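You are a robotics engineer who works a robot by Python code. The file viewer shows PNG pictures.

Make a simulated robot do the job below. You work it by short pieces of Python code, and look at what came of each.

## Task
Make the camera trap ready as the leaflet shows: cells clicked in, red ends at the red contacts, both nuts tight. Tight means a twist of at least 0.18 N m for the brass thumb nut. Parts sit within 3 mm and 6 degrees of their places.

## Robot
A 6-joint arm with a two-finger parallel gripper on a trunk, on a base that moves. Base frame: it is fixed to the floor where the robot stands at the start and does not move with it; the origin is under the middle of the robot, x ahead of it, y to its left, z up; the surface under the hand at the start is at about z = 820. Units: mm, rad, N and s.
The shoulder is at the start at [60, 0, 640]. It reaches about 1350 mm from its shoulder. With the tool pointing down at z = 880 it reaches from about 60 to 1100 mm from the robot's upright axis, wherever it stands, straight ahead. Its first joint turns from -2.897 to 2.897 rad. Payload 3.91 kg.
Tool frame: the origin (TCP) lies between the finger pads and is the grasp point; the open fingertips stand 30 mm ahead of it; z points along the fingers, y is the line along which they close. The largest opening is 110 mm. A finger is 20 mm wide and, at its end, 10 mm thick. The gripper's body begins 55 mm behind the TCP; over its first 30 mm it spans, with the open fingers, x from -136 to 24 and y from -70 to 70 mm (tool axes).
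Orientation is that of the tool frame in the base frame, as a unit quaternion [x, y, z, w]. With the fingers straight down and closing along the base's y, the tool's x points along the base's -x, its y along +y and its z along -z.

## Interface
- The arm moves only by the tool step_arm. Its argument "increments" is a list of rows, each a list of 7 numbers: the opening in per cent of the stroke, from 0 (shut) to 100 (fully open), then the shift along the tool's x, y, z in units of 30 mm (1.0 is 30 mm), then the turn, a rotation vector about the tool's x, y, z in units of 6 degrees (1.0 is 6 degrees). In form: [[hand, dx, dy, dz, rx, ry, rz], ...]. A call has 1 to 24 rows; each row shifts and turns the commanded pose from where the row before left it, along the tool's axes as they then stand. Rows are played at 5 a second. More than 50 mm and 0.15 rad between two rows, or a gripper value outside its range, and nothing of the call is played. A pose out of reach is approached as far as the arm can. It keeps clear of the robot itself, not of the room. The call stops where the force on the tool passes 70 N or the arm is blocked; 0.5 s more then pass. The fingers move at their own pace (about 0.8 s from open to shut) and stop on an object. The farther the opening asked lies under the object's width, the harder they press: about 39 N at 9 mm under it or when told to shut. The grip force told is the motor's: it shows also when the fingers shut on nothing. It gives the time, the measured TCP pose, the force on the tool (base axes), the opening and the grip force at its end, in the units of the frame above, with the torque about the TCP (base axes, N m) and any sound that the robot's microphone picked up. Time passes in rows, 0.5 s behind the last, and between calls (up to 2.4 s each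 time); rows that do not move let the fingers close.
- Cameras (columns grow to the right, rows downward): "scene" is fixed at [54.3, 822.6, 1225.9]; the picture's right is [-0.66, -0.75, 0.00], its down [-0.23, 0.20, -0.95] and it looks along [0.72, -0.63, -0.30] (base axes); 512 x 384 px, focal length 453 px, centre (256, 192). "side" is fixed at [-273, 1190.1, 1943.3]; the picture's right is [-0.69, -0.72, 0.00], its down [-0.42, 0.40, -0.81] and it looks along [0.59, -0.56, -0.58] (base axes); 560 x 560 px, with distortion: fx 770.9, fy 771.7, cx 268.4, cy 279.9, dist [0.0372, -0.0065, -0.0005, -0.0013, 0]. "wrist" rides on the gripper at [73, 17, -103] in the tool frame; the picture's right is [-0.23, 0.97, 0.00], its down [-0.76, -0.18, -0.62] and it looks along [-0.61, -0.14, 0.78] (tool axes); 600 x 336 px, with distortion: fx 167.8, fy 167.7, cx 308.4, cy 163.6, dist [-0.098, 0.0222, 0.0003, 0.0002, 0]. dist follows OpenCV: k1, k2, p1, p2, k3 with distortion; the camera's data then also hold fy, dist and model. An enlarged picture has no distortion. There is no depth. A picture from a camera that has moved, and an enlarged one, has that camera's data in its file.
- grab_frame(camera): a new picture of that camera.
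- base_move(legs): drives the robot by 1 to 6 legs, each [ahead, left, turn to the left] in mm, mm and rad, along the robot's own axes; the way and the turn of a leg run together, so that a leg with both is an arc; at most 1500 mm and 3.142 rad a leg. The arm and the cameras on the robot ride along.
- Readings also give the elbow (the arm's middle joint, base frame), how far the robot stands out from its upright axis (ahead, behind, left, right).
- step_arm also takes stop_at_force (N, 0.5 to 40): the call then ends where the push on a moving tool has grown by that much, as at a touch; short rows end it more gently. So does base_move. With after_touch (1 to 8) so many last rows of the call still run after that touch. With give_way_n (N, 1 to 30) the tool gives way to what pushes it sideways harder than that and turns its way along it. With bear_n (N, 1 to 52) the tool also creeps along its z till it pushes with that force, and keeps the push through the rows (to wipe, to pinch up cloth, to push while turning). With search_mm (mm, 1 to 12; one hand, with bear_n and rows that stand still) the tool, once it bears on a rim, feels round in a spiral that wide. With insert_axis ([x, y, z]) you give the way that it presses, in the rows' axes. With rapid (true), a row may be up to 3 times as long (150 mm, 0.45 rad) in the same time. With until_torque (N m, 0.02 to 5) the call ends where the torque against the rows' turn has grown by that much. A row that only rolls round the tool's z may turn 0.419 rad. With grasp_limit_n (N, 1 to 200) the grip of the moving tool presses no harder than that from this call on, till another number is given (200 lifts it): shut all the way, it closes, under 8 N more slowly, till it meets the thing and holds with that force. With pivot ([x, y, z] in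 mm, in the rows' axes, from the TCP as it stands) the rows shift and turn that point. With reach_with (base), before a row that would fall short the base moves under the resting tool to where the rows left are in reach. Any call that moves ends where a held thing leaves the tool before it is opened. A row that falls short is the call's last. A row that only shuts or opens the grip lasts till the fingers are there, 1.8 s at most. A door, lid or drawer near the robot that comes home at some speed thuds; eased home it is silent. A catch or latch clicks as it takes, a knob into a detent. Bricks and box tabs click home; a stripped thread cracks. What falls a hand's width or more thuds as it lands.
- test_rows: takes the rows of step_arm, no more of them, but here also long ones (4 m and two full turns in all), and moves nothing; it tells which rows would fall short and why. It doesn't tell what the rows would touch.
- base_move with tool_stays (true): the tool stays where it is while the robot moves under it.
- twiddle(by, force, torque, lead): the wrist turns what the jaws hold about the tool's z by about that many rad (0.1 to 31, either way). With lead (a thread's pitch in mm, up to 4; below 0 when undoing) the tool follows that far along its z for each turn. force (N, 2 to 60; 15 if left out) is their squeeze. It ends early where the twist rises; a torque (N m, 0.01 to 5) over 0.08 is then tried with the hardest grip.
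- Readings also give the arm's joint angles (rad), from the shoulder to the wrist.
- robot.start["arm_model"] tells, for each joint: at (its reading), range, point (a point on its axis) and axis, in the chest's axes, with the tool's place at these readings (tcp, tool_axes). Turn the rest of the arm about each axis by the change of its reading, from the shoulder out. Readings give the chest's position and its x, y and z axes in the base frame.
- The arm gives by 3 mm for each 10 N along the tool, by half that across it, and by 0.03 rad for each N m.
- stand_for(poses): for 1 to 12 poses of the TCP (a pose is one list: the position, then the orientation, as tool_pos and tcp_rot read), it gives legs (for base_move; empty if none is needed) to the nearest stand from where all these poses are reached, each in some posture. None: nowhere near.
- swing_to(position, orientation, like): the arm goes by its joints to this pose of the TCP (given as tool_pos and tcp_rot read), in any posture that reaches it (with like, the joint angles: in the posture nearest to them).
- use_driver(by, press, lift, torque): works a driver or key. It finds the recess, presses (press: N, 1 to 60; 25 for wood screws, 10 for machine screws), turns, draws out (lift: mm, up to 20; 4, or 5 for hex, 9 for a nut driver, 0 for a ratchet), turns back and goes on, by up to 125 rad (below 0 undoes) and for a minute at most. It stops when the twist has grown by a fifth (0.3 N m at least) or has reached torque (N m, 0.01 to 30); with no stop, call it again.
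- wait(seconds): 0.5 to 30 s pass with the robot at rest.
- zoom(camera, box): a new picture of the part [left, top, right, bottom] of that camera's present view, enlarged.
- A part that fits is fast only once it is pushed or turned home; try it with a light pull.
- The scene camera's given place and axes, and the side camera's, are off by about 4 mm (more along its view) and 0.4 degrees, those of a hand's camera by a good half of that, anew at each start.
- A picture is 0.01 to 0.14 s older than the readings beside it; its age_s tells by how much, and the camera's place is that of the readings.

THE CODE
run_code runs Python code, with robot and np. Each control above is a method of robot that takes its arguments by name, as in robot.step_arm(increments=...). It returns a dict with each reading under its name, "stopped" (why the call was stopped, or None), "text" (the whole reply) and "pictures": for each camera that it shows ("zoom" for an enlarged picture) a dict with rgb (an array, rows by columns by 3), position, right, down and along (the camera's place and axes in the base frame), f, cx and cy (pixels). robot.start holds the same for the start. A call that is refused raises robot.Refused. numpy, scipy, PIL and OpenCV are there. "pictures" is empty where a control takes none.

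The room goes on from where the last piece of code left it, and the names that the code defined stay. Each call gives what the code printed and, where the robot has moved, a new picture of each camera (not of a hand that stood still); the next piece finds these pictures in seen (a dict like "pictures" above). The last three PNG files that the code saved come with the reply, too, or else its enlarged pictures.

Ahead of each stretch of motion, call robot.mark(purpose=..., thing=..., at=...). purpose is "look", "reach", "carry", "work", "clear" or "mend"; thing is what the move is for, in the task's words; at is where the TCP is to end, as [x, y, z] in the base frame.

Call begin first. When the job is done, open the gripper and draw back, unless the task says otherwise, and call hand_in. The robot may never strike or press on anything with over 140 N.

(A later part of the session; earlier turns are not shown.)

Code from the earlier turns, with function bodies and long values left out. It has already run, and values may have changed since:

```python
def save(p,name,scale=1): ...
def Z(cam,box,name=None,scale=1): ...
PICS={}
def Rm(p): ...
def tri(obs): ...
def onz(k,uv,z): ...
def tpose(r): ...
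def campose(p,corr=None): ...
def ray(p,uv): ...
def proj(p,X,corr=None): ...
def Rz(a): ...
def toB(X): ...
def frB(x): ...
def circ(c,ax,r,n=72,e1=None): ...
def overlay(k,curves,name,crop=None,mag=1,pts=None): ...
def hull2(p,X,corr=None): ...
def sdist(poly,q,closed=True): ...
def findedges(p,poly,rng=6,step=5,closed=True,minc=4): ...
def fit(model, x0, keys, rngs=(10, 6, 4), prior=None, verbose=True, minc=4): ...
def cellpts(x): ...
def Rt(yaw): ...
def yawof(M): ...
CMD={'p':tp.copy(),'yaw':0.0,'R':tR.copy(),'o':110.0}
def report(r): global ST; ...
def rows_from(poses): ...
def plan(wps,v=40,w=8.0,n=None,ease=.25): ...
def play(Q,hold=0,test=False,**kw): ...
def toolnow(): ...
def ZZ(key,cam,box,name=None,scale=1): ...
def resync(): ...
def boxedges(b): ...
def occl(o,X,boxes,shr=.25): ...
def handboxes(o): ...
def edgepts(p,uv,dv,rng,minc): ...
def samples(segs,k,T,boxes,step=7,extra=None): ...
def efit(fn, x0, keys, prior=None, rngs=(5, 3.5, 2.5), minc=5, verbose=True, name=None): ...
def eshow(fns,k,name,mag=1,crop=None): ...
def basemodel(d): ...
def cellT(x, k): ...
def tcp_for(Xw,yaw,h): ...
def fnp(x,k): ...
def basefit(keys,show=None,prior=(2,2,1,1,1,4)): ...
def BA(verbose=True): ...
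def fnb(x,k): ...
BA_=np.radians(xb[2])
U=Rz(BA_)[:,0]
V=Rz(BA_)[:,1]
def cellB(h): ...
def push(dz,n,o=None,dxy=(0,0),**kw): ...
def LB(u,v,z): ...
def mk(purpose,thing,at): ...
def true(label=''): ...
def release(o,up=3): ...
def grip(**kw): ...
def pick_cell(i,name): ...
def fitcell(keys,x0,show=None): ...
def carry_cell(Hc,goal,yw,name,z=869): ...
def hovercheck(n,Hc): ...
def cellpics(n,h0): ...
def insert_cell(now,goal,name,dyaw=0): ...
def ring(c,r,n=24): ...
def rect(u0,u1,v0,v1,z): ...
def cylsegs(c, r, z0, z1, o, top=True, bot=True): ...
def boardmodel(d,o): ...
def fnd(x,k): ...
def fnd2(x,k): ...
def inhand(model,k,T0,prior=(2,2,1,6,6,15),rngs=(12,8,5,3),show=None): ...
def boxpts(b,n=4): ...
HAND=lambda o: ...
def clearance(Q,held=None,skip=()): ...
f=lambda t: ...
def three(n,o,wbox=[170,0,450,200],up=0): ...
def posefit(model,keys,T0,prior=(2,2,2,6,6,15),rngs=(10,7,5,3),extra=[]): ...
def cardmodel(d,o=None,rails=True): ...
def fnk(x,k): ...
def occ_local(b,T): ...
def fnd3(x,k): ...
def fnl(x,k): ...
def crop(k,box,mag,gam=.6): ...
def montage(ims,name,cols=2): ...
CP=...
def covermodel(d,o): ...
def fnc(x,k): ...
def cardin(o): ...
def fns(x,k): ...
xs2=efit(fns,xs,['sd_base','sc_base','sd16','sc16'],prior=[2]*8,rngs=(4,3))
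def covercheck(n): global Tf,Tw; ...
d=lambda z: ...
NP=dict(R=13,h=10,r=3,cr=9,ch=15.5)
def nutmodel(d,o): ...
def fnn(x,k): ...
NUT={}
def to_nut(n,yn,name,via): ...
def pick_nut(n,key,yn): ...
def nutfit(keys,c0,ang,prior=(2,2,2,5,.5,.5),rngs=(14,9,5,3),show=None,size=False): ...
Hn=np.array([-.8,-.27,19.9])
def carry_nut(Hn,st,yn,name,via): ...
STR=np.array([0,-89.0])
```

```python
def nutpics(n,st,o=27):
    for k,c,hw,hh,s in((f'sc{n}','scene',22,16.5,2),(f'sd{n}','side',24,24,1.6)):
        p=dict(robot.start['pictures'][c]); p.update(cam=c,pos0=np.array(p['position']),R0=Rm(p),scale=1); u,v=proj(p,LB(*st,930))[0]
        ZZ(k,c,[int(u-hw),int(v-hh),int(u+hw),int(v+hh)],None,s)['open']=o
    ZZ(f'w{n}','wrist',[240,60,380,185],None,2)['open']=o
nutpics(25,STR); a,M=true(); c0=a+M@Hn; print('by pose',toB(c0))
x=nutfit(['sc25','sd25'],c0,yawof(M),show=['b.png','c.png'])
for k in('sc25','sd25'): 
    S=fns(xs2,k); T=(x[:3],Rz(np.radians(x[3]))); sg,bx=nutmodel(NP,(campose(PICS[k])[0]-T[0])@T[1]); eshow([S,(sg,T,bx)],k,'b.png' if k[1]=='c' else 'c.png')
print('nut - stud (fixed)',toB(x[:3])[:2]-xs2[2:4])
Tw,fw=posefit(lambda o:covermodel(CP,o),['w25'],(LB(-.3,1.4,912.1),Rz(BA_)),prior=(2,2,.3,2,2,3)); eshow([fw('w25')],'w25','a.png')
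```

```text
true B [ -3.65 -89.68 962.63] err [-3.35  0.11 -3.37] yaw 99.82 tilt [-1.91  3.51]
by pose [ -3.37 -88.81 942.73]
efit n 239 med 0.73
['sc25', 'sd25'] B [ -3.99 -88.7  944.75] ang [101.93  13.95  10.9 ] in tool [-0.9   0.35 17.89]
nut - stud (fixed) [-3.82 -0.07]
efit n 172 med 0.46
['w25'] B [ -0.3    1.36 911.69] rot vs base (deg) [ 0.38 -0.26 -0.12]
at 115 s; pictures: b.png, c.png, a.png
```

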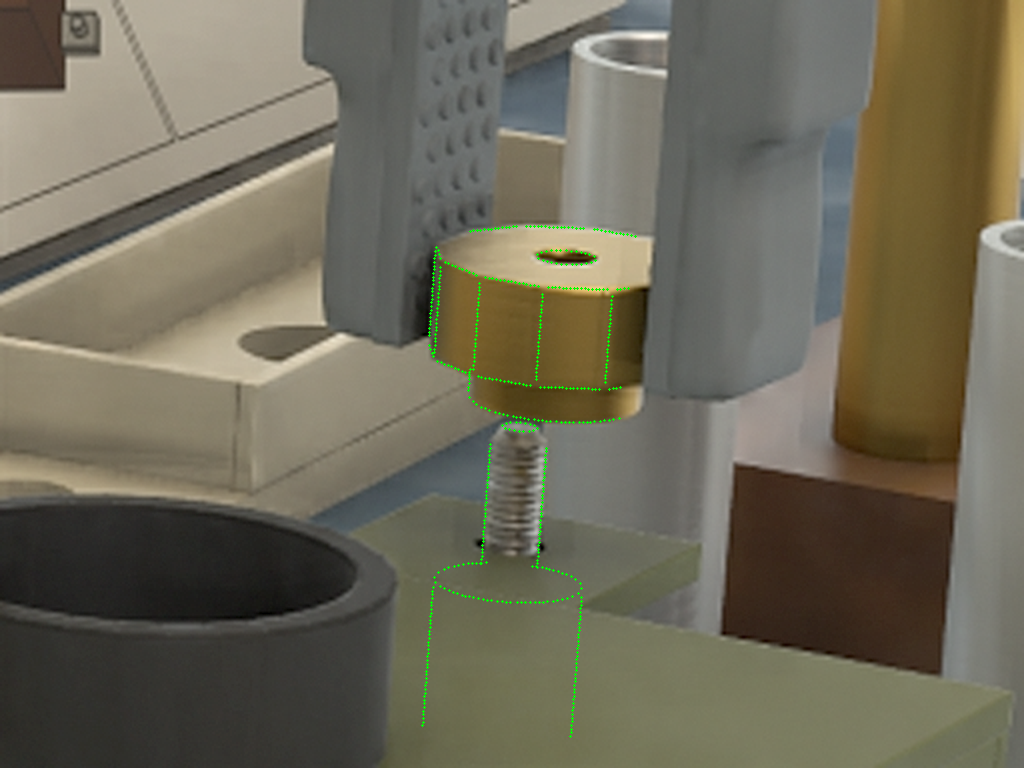

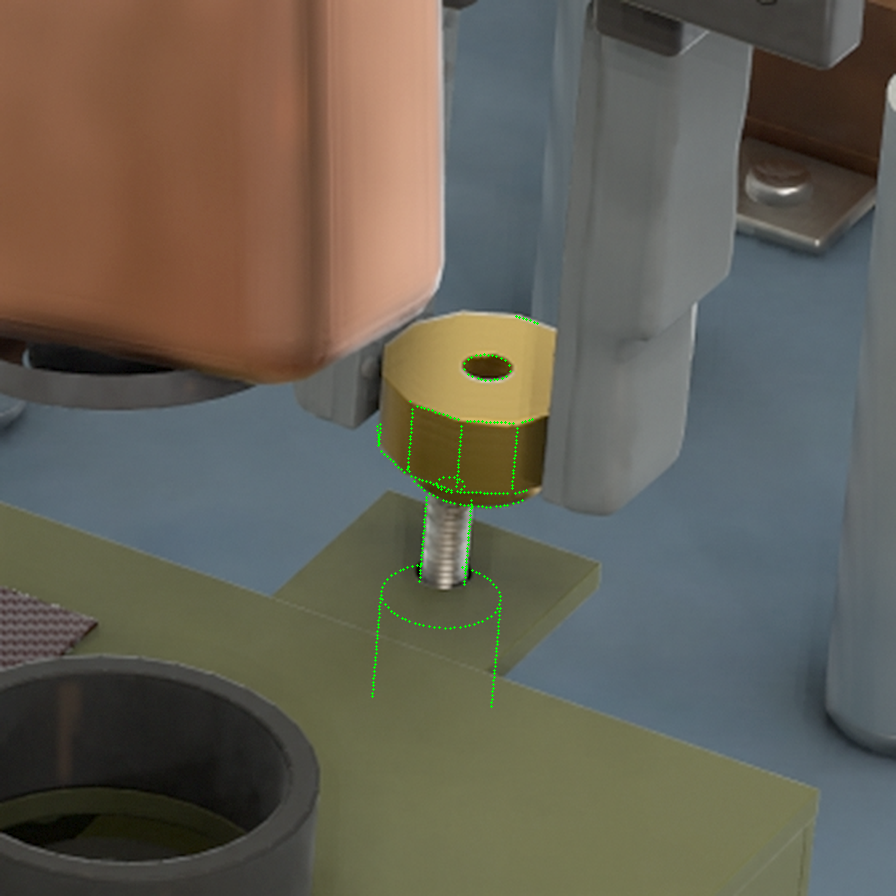

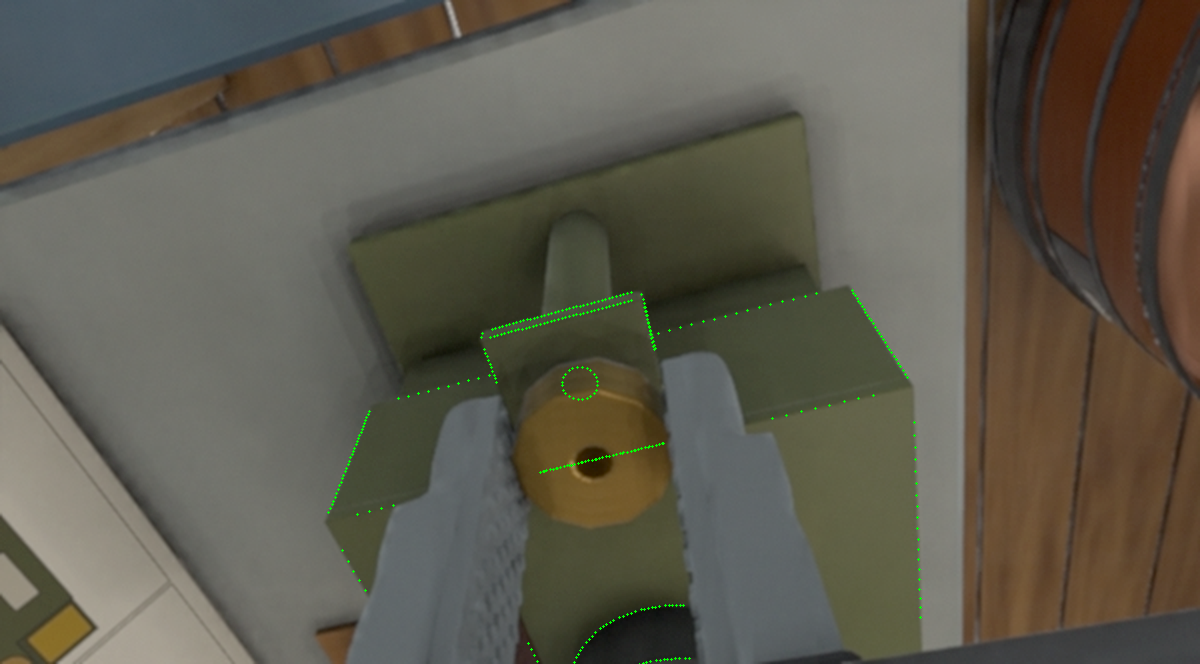

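```python
def nudge(du,dv,dz,n=2,hold=0,**kw):
    # relative move in the base's axes, from the commanded pose
    Q=np.array([[*(CMD['p']+Rz(BA_)@np.array([du,dv,dz])*(i+1)/n),CMD['yaw'],CMD['o']] for i in range(n)]); return play(Q,hold=hold,**kw)
r=nudge(3.4,0,-1.5,2,1)
```

```text
t 115.4 stop None | pos [717.9 -88.8 962.9] B [ -1.36 -90.46 959.85] yaw 99.82 tilt(mrad) [-1.77  4.11] | F [0.2, -0.3, -0.3] T [-0.01, -0.01, 0.01] | w 27.0 g 38.5 | err [-4.23 -1.56 -4.65]
at 115 s; pictures: scene, wrist, side
```

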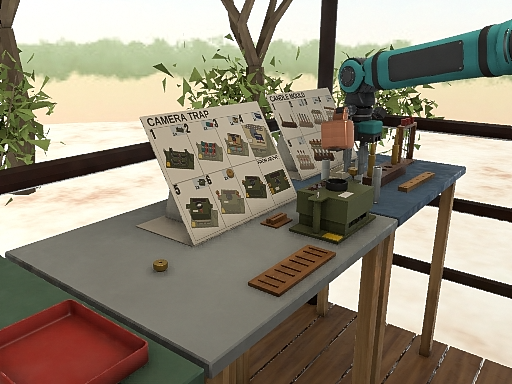

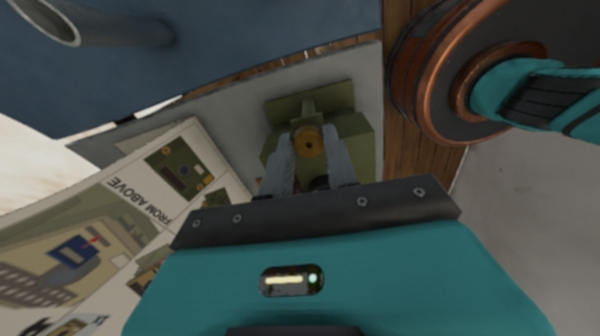

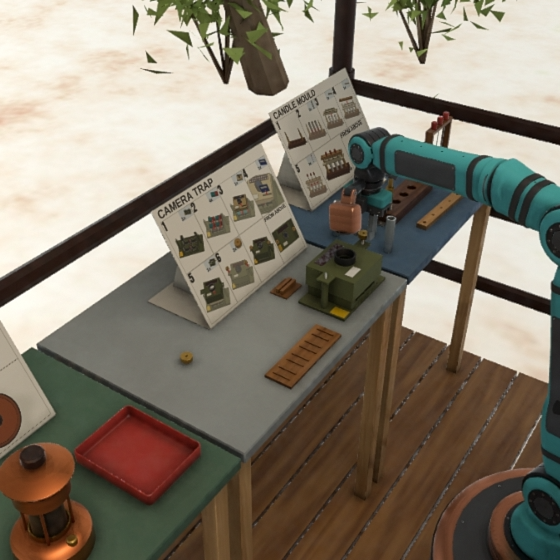

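```python
def nutcheck(n,st,sx,c0=None,ang=None,o=27):
    nutpics(n,st,o); a,M=true(); c0=a+M@Hn if c0 is None else c0; print('by pose',toB(c0))
    x=nutfit([f'sc{n}',f'sd{n}'],c0,yawof(M) if ang is None else ang); ims=[]
    for k in(f'sc{n}',f'sd{n}'): 
        T=(x[:3],Rz(np.radians(x[3]))); sg,bx=nutmodel(NP,(campose(PICS[k])[0]-T[0])@T[1]); eshow([(sg,T,bx)],k,'b.png' if k[1]=='c' else 'c.png')
    print('nut - stud (fixed)',toB(x[:3])[:2]-sx,'nut bottom z',toB(x[:3])[2]-15.8); return x
x=nutcheck(26,STR,xs2[2:4],c0=LB(-.3,-88.7,943.2))
```

```text
true B [ -0.68 -90.45 960.04] err [-3.78 -0.66 -4.46] yaw 99.93 tilt [-0.85  0.92]
by pose [ -0.3 -88.7 943.2]
efit n 223 med 0.81
['sc26', 'sd26'] B [ -0.03 -89.18 942.36] ang [102.54  13.95  10.9 ] in tool [-1.27 -0.62 17.67]
nut - stud (fixed) [ 0.14 -0.56] nut bottom z 926.564873657128
at 115 s; pictures: b.png, c.png
```

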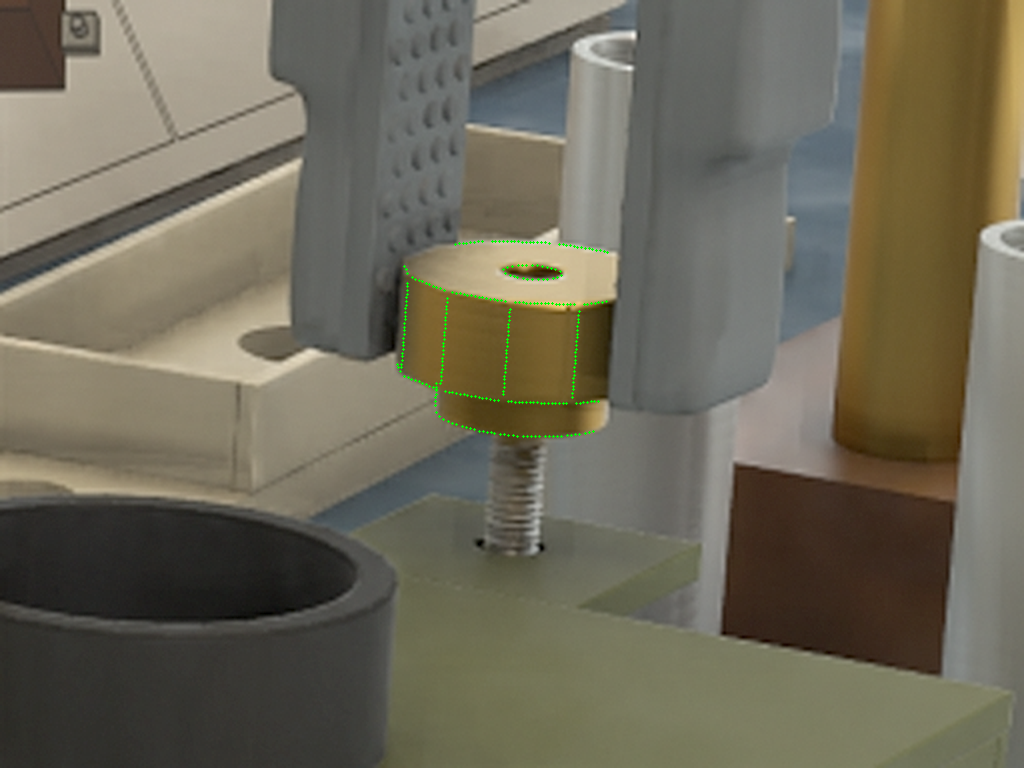

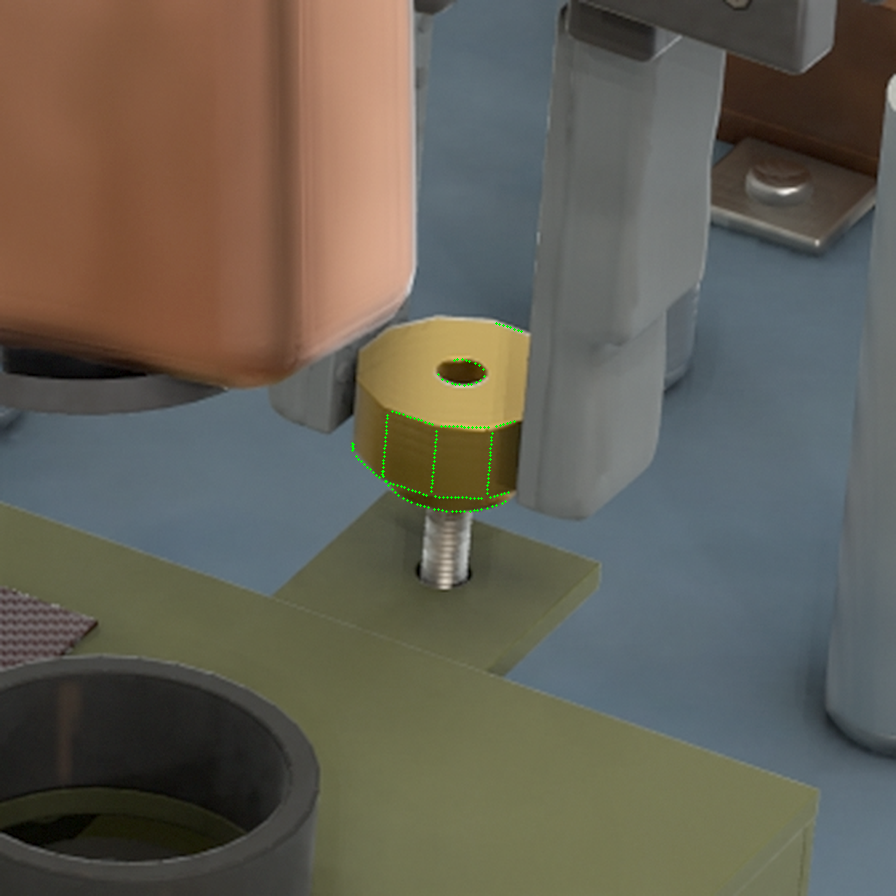

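```python
mk('work','first brass thumb nut',LB(0,-89,947))
a,M=toolnow(); d=M.T@(V*.3)/30
r=robot.step_arm(increments=[[0,d[0],d[1],1/30,0,0,0]]+[[0,0,0,0,0,0,0]]*4,bear_n=5); resync(); report(r)
```

```text
t 116.8 stop None | pos [718.6 -88.4 953.6] B [ -0.59 -90.21 950.55] yaw 99.82 tilt(mrad) [-1.77  4.11] | F [-1.6, 0.2, -4.0] T [0.02, -0.02, 0.02] | w 27.0 g 39.3 | err [ 1.16 -1.02 -2.2 ]
    mean force: [0.05, 0.31, -1.09]
at 117 s; pictures: scene, wrist, side
```

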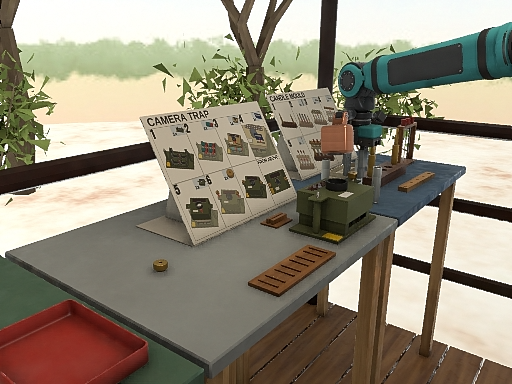

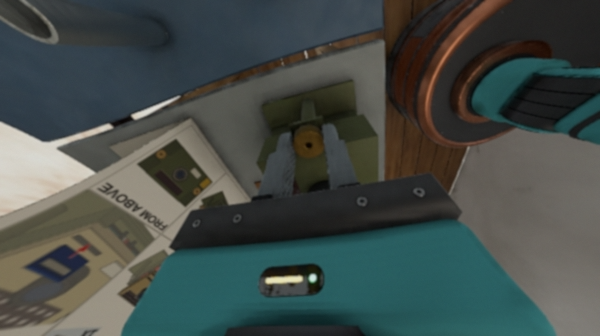

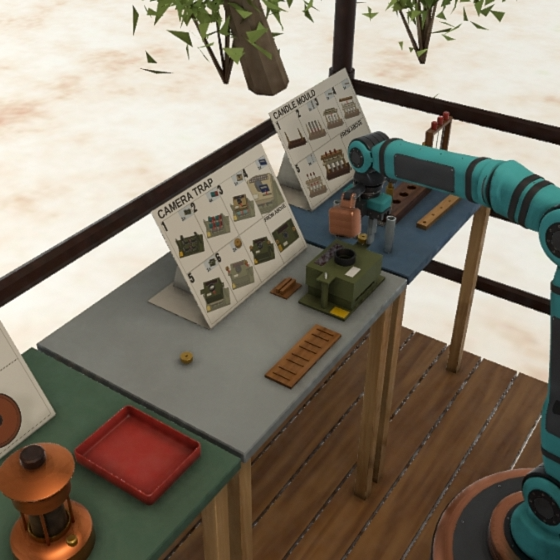

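```python
Hn=np.array([-1.0,-.3,18.3]); x=nutcheck(27,STR,xs2[2:4])
```

```text
true B [ -1.51 -88.97 952.75] err [0. 0. 0.] yaw 99.86 tilt [-1.03  3.73]
by pose [ -1.19 -87.91 934.45]
efit n 225 med 0.77
['sc27', 'sd27'] B [ -0.2  -88.3  932.32] ang [101.96  13.95  10.9 ] in tool [-0.64 -1.29 20.43]
nut - stud (fixed) [-0.03  0.32] nut bottom z 916.5217840739923
at 117 s; pictures: b.png, c.png
```

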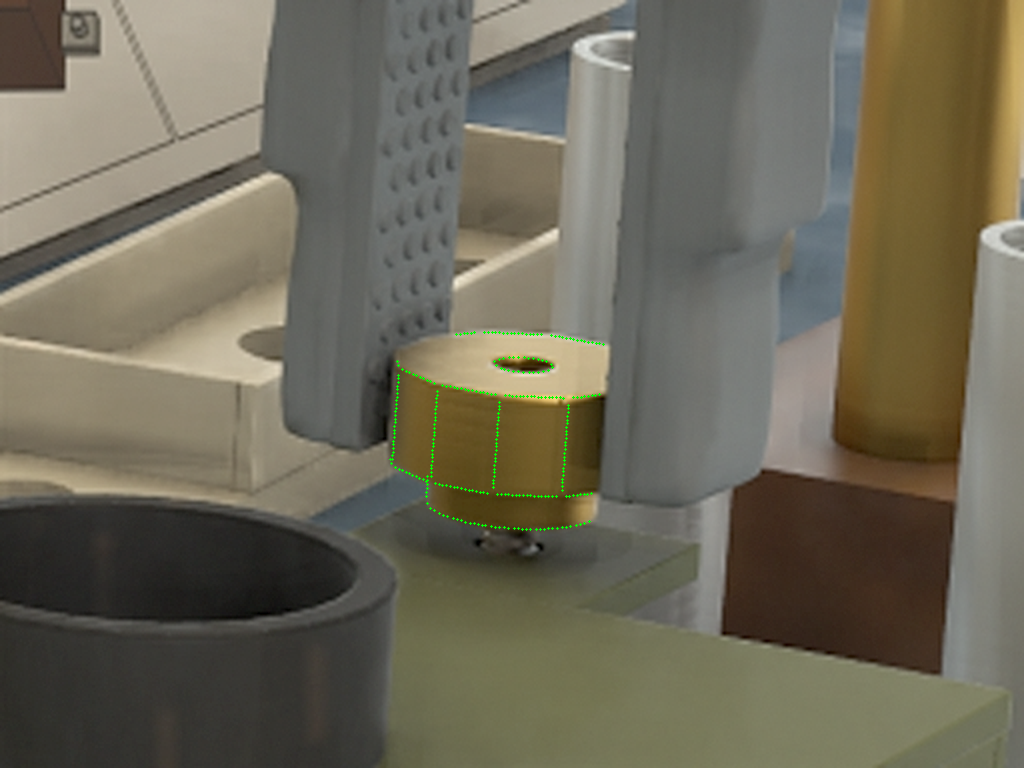

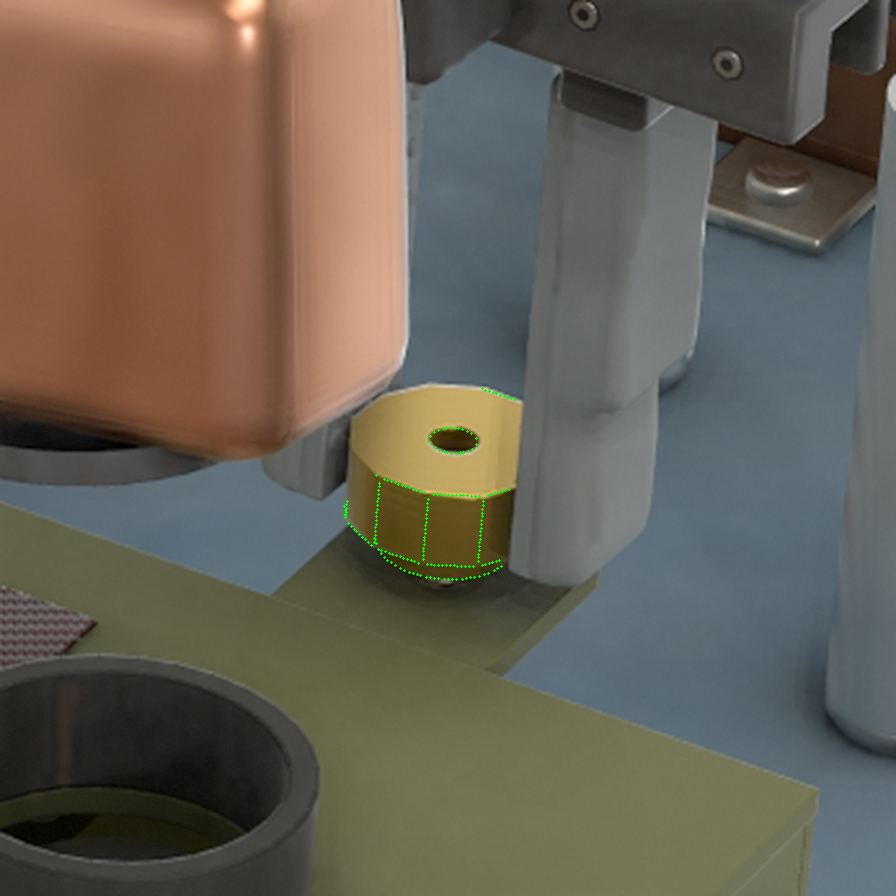

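```python
r=robot.twiddle(by=31,force=15,torque=0.27,lead=1.0); CMD['o']=r['gripper_width']; resync(); report(r); print(r['text'])
```

```text
t 176.3 stop None | pos [717.9 -86.  950.9] B [ -0.79 -87.72 947.85] yaw -160.19 tilt(mrad) [-3.6  -2.66] | F [0.3, 0.3, -0.3] T [-0.02, -0.02, -0.03] | w 42.5 g 0.1 | err [-1.31  1.58 -0.54]
    mean force: [-0.17, -0.52, 0.17]
    fingers rolled: 20.246
    strokes: 7
t: 176.3
tool_pos: [717.9, -86.0, 950.9]
tcp_rot: [0.985, 0.172, -0.002, 0.001]
wrist_force: [0.3, 0.3, -0.3]
mean force: [-0.17, -0.52, 0.17]
wrist_torque: [-0.02, -0.02, -0.03]
gripper_width: 42.5
grip_force: 0.1
joint angles: [0.131, 0.117, 0.0, 1.655, -0.002, 1.368, 2.667]
elbow: [174.4, -15.8, 1221.8]
robot x, y, heading: [-0.7, 1.7, 0.004]
stands out: [819.0, 305.0, 305.0, 305.0]
chest position: [63.0, -0.6, 638.8]
chest axes: [[1.0, 0.0, -0.0036], [0.0, 1.0, 0.0004], [0.0036, -0.0004, 1.0]]
fingers rolled: 20.246
strokes: 7
at 176 s; pictures: scene, wrist, side
```

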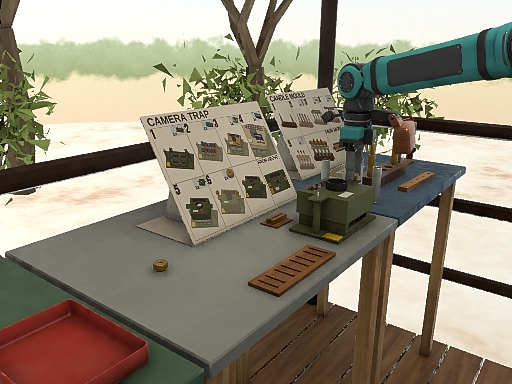

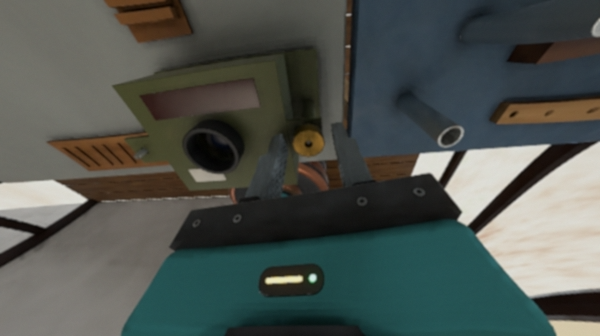

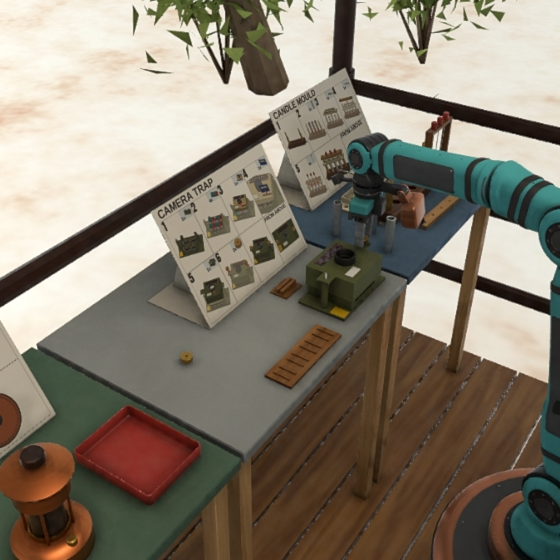

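```python
def nutlook(n,st,sx,z0):
    nutpics(n,st,CMD['o']); a,M=true()
    best=None
    k=f'w{n}'; c0=LB(*st,z0)
    ZZ(k,'wrist',[265,95,355,175],None,2)['open']=CMD['o']
    p=PICS[k]; rgb=p['rgb'].astype(float); m=((rgb[...,0]>1.6*rgb[...,2])&(rgb[...,0]>1.12*rgb[...,1])&(rgb[...,0]>50)).astype(np.uint8)
    sc=[]
    for ang in np.arange(0,30,3.):
        T=(c0,Rz(np.radians(ang))); s=0
        for kk in(f'sc{n}',f'sd{n}'):
            sg,bx=nutmodel(NP,(campose(PICS[kk])[0]-T[0])@T[1]); I,F=samples(sg,kk,T,bx); X=(sg[I,0]*(1-F)+sg[I,1]*F)@T[1].T+T[0]; d=(sg[I,1]-sg[I,0])@T[1].T
            uv=proj(PICS[kk],X); dv=proj(PICS[kk],X+d*.01)-uv; dv/=np.linalg.norm(dv,axis=1)[:,None]; q,nn,ok,gm=edgepts(PICS[kk],uv,dv,5,4); s+=np.minimum(gm,20)[ok].sum()
        sc.append(s)
    x=nutfit([f'sc{n}',f'sd{n}'],c0,3.*np.argmax(sc),prior=(.3,.3,2,8,.5,.5),show=['b.png','c.png']); xw=nutfit([k],x[:3],x[3],prior=(2,2,.02,8,.5,.5),show=['a.png'])
    print('nut bottom z',toB(x[:3])[2]-15.8); return x
x=nutlook(28,STR+[0,.4],xs2[2:4],929)
```

```text
true B [  0.18 -89.53 948.39] err [0. 0. 0.] yaw -160.08 tilt [-1.6   0.55]
efit n 166 med 0.93
['sc28', 'sd28'] B [ -0.34 -88.57 929.18] ang [24.91 13.95 10.9 ] in tool [-0.35 -1.   19.21]
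efit n 212 med 0.92
['w28'] B [  1.11 -89.49 929.18] ang [20.69 13.95 10.9 ] in tool [ 0.95  0.12 19.21]
nut bottom z 913.377627626218
at 176 s; pictures: b.png, c.png, a.png
```

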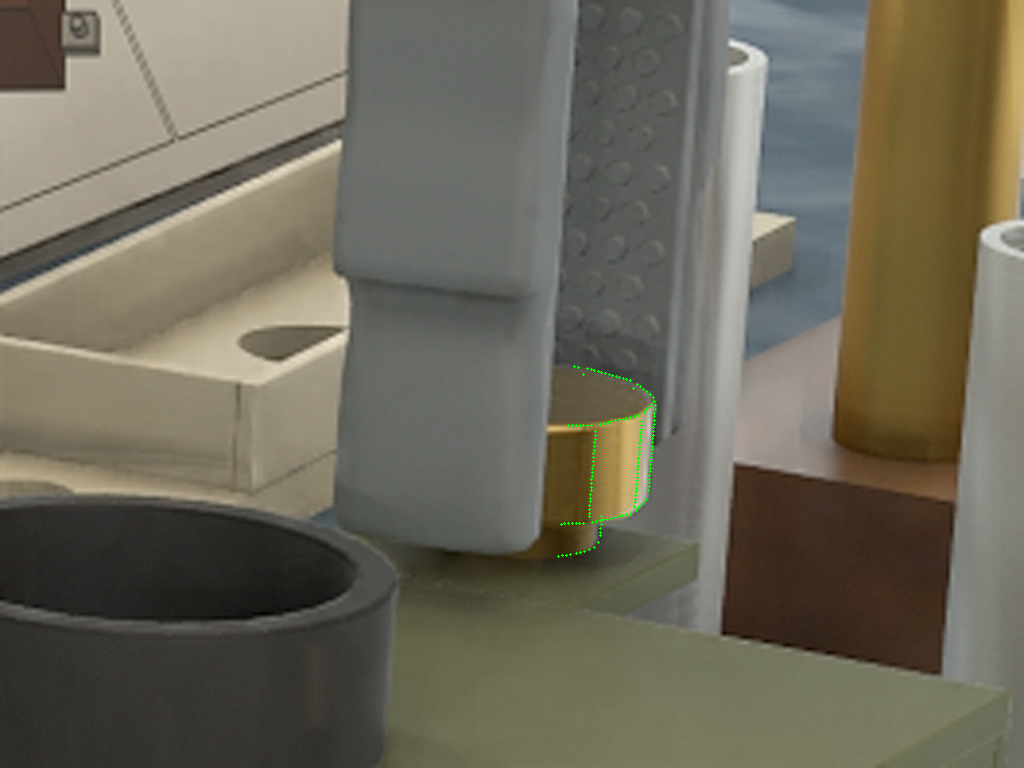

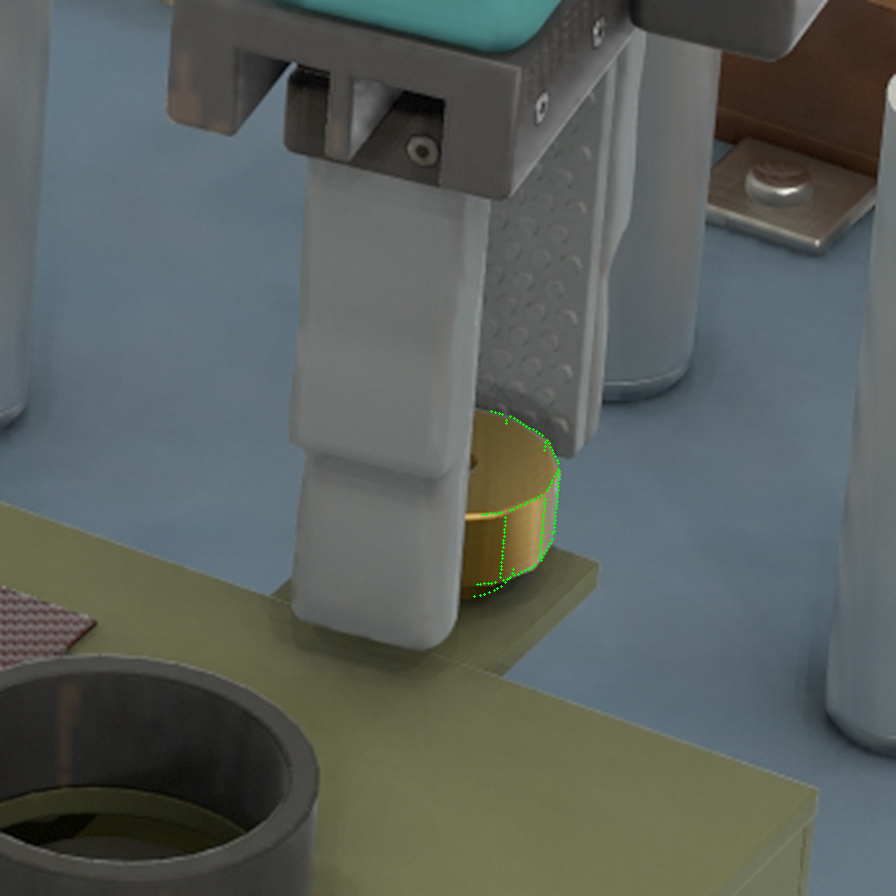

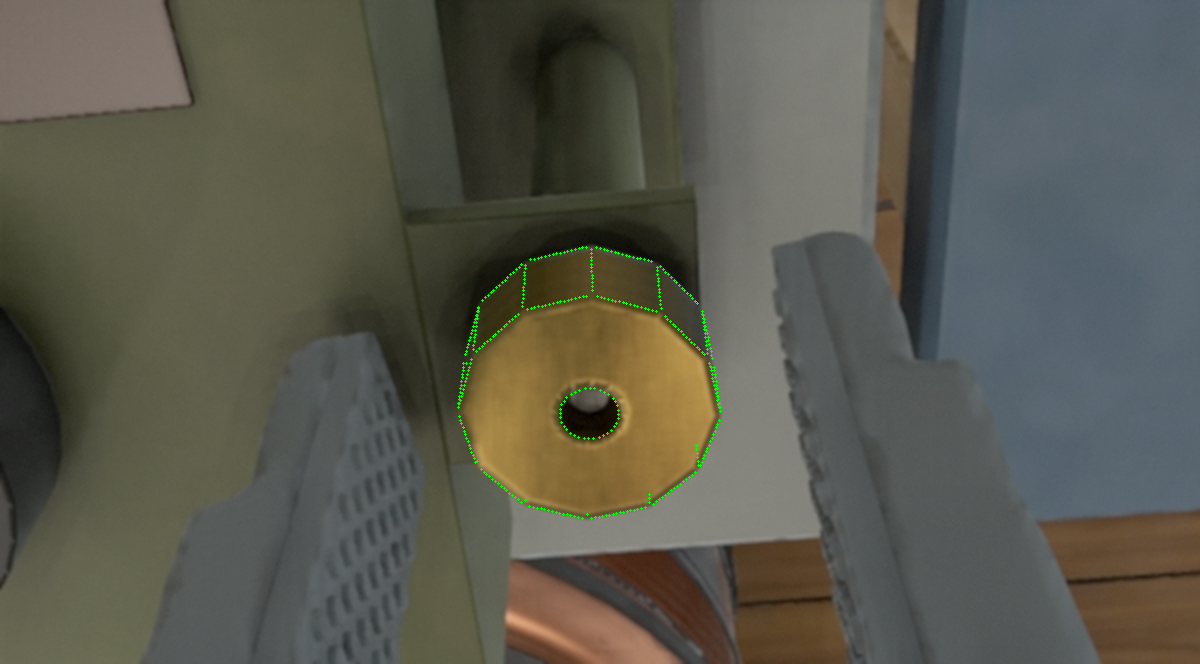

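```python
r=robot.twiddle(by=14,force=15,torque=0.27,lead=1.0); CMD['o']=r['gripper_width']; resync(); report(r); print(r['text'])
```

```text
t 220.8 stop the twist at the wrist rose to the torque asked for | pos [717.2 -87.  950.1] B [ -1.67 -88.55 947.05] yaw -120.67 tilt(mrad) [-4.47 -0.24] | F [-0.6, -0.5, -0.1] T [-0.02, 0.0, 0.0] | w 42.5 g 0.0 | err [-1.89  0.12 -1.36]
    mean force: [0.16, 0.06, 0.14]
    fingers rolled: 8.727
    strokes: 5
    stopped: the twist at the wrist rose to the torque asked for
t: 220.8
tool_pos: [717.2, -87.0, 950.1]
tcp_rot: [0.869, 0.495, -0.002, -0.001]
wrist_force: [-0.6, -0.5, -0.1]
mean force: [0.16, 0.06, 0.14]
wrist_torque: [-0.02, 0.0, 0.0]
gripper_width: 42.5
grip_force: 0.0
joint angles: [0.131, 0.117, 0.0, 1.656, -0.002, 1.37, 1.976]
elbow: [171.6, -13.3, 1224.3]
robot x, y, heading: [-0.7, 1.7, 0.004]
stands out: [796.0, 305.0, 305.0, 305.0]
chest position: [63.0, -0.6, 638.8]
chest axes: [[1.0, 0.0, -0.0036], [0.0, 1.0, 0.0004], [0.0036, -0.0004, 1.0]]
fingers rolled: 8.727
strokes: 5
stopped: the twist at the wrist rose to the torque asked for
at 221 s; pictures: scene, wrist, side
```

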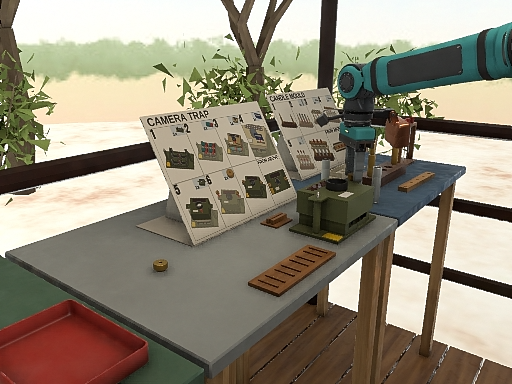

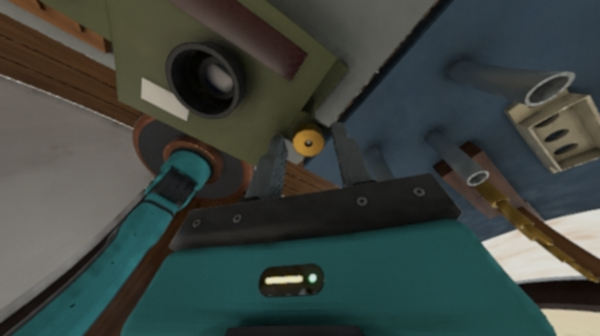

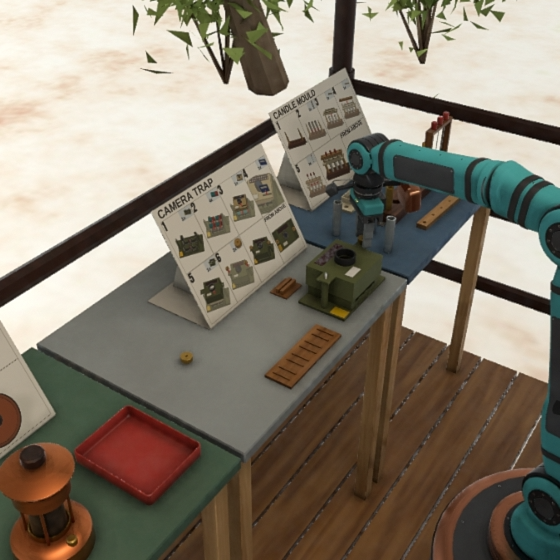

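```python
CMD['yaw']=yawof(CMD['R']); print(CMD['yaw'])
x=nutlook(29,STR+[0,.4],xs2[2:4],928); NUTR=x
p0=CMD['p'].copy(); y0=CMD['yaw']; yn=18.7; g=NUT['B'][:3]+[0,0,18]; f=lambda t:y0+(yn-y0)*t
Q=plan([(p0+[0,0,20],y0,42.5),(LB(5,-55,980),f(.1),44),(LB(25,100,982),f(.42),46),(LB(80,300,950),f(.78),46),(g+[0,0,52]-V*12-U*10,f(.98),46),(g+[0,0,24],yn,46)],v=42,w=8.2); print(len(Q)); clearance(Q); play(Q,test=True)
```

```text
-120.57765325010334
 true B [  0.15 -89.06 948.41] err [0. 0. 0.] yaw -120.58 tilt [-3.94  3.07]
efit n 179 med 0.95
['sc29', 'sd29'] B [ -0.35 -88.66 928.18] ang [ 5.76 13.95 10.9 ] in tool [-0.06 -0.55 20.23]
efit n 193 med 1.01
['w29'] B [  0.73 -88.61 928.18] ang [13.31 13.95 10.9 ] in tool [ 0.71  0.22 20.23]
nut bottom z 912.3791802487605
24
clearance {'leaflet': (17.8, 18), 'studs': (20.9, 0), 'tube': (89.6, 0), 'cover': (6.9, 0)}
24 every row is in reach
at 221 s; pictures: scene, wrist, side, b.png, c.png, a.png
```

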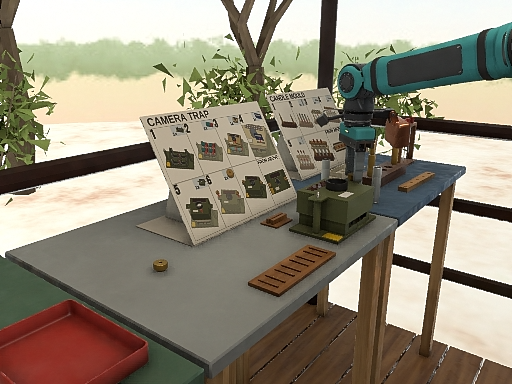

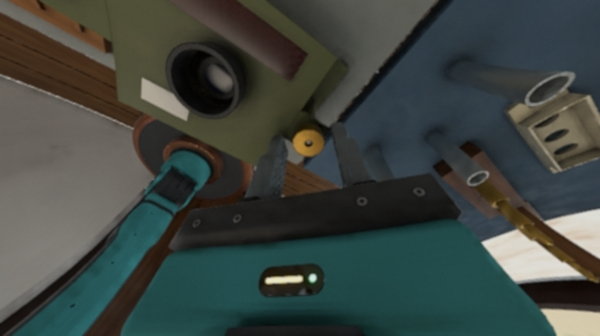

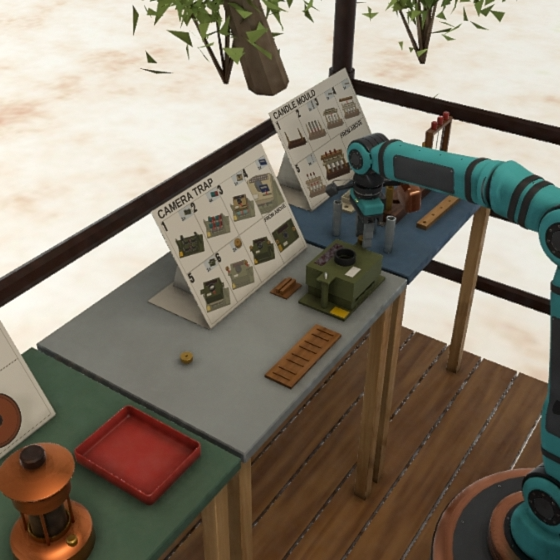

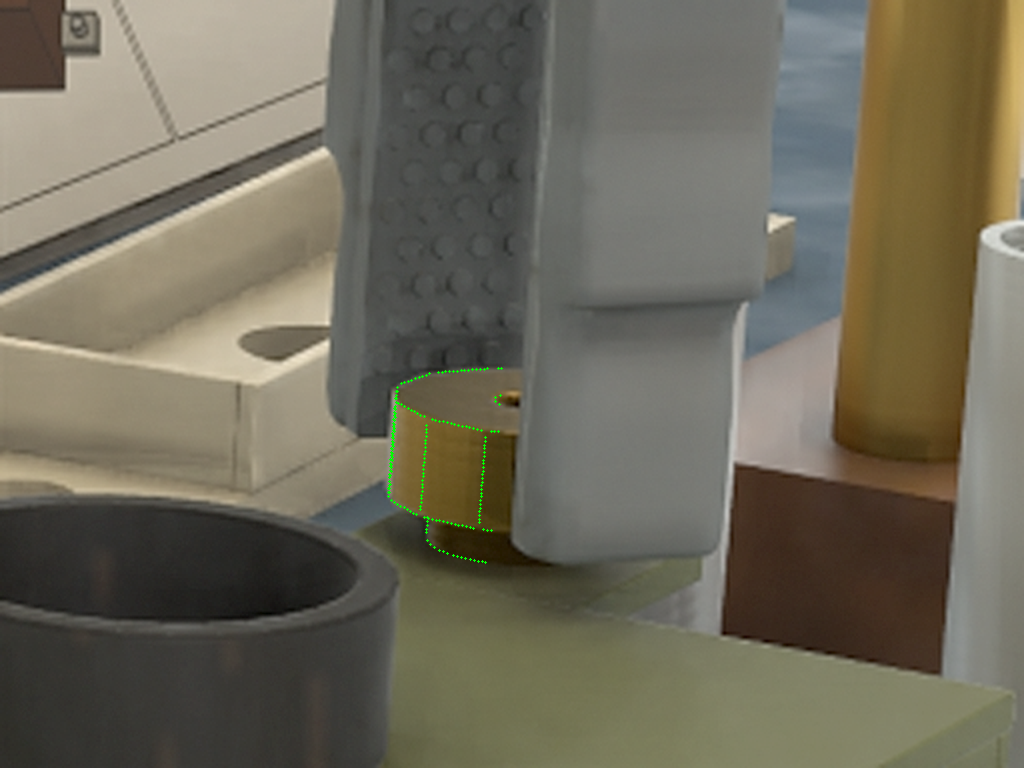

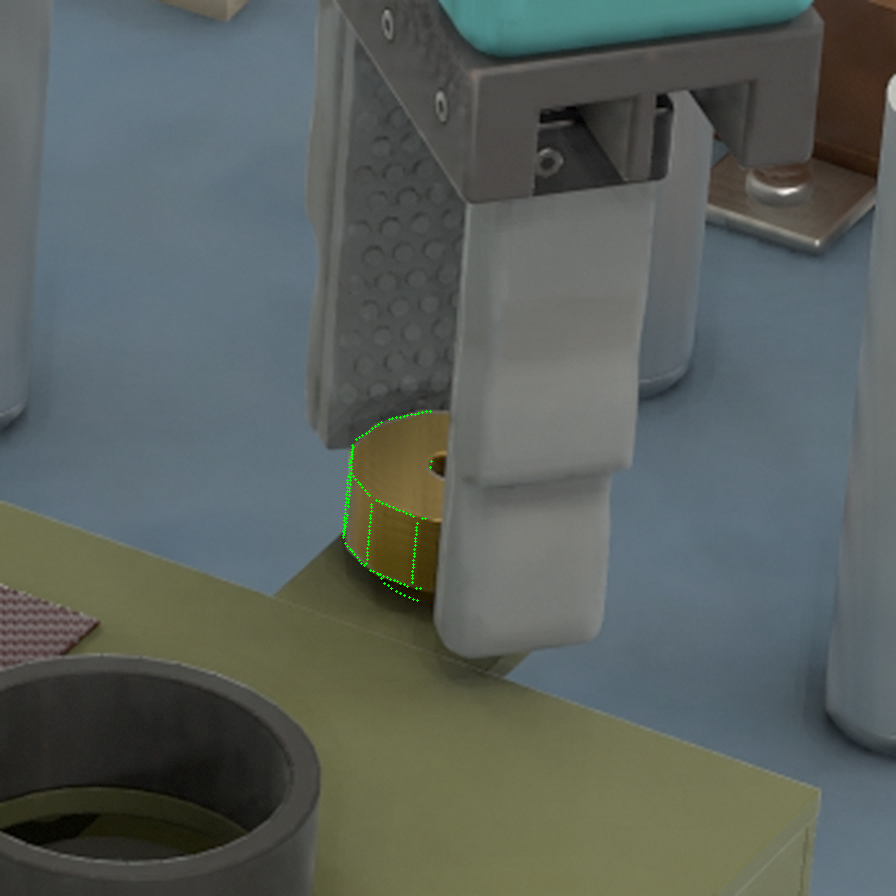

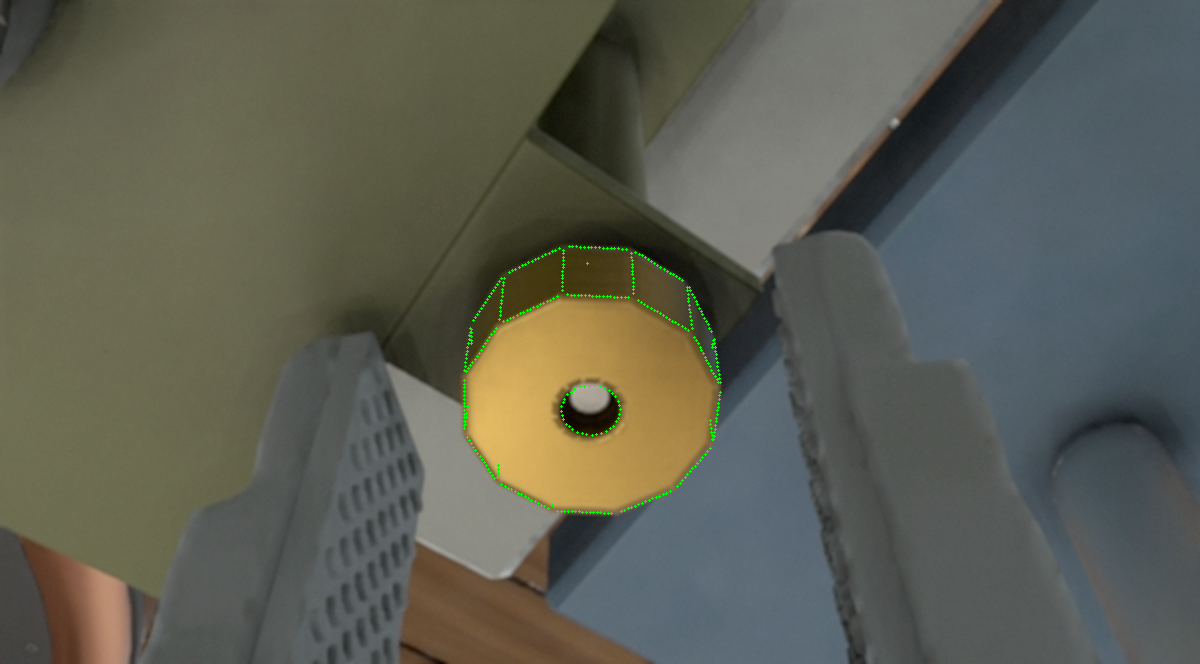

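```python
Q=plan([(p0+[0,0,20],y0,42.5),(LB(3,-55,980),f(.1),44),(LB(15,100,982),f(.42),46),(LB(50,320,955),f(.8),46),(g+[0,0,52]-V*5-U*16,f(.985),46),(g+[0,0,24],yn,46)],v=44,w=8.4,ease=.22); print(len(Q)); clearance(Q)
mk('reach','second brass thumb nut',g); r=play(Q); true()
```

```text
23
clearance {'leaflet': (50.2, 18), 'studs': (20.9, 0), 'tube': (90.3, 0), 'cover': (7.7, 0)}
t 226.6 stop None | pos [765.4 437.6 873.1] B [152.35 415.24 870.05] yaw 18.89 tilt(mrad) [ 3.29 -7.57] | F [0.2, -0.6, 0.3] T [0.01, 0.01, 0.0] | w 45.5 g 0.0 | err [-1.08 -0.82 -4.66]
 true B [153.41 417.04 871.85] err [-0.17  1.21 -2.86] yaw 18.91 tilt [  0.89 -11.42]
at 227 s; pictures: scene, wrist, side
```

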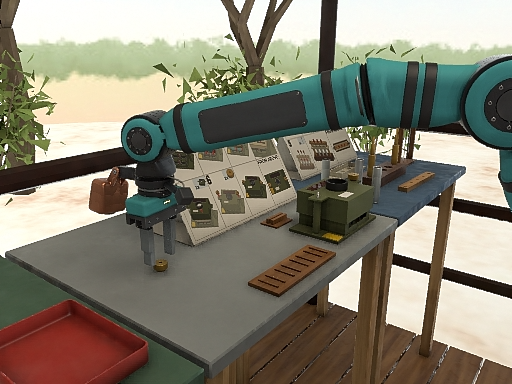

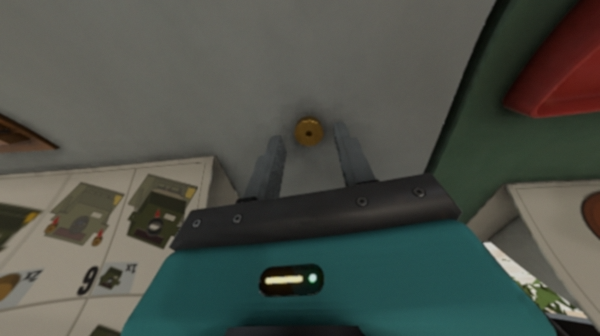

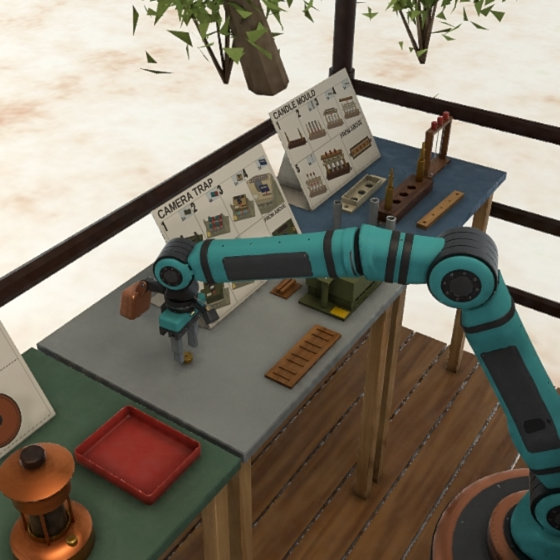

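```python
a,M=true(); ZZ('w30','wrist',[265,85,355,165],None,2)['open']=46
xw=nutfit(['w30'],NUT['B'][:3],18.7,prior=(3,3,.01,3,.5,.5),rngs=(22,14,8,4),size=True,show=['a.png'])
if np.linalg.norm(xw[:3]-NUT['B'][:3])<3.5:
    resync(); g=tcp_for(xw[:3],yn,[0,-.25,19])
    r=play(plan([(g+[0,0,12],yn,44),(g,yn,40)],n=4),hold=1); a,M=true()
    if not r['stopped'] and np.linalg.norm(a-g)<3: grip()
```

```text
true B [153.41 417.04 871.85] err [-0.17  1.21 -2.86] yaw 18.91 tilt [  0.89 -11.42]
efit n 187 med 0.66
['w30'] B [153.51 416.69 832.71] ang [17.93 14.18 10.45] in tool [-0.17  0.07 39.14]
t 227.7 stop None | pos [766.3 439.  853.3] B [153.51 416.43 850.25] yaw 18.76 tilt(mrad) [-1.97 -0.33] | F [0.6, 0.6, 0.0] T [-0.03, -0.01, 0.02] | w 39.9 g 0.1 | err [ 0.14 -0.49 -1.46]
 true B [152.52 417.17 851.85] err [-0.96  0.23  0.14] yaw 18.89 tilt [-4.07 -1.76]
t 228.2 stop None | pos [766.3 439.  853.1] B [153.51 416.43 850.05] yaw 18.76 tilt(mrad) [-1.97 -0.33] | F [-1.1, -0.1, 1.9] T [-0.05, 0.05, 0.0] | w 26.9 g 39.0 | err [ 0.14 -0.49 -1.66]
    mean force: [-0.25, -0.19, 0.66]
at 228 s; pictures: scene, wrist, side, a.png
```

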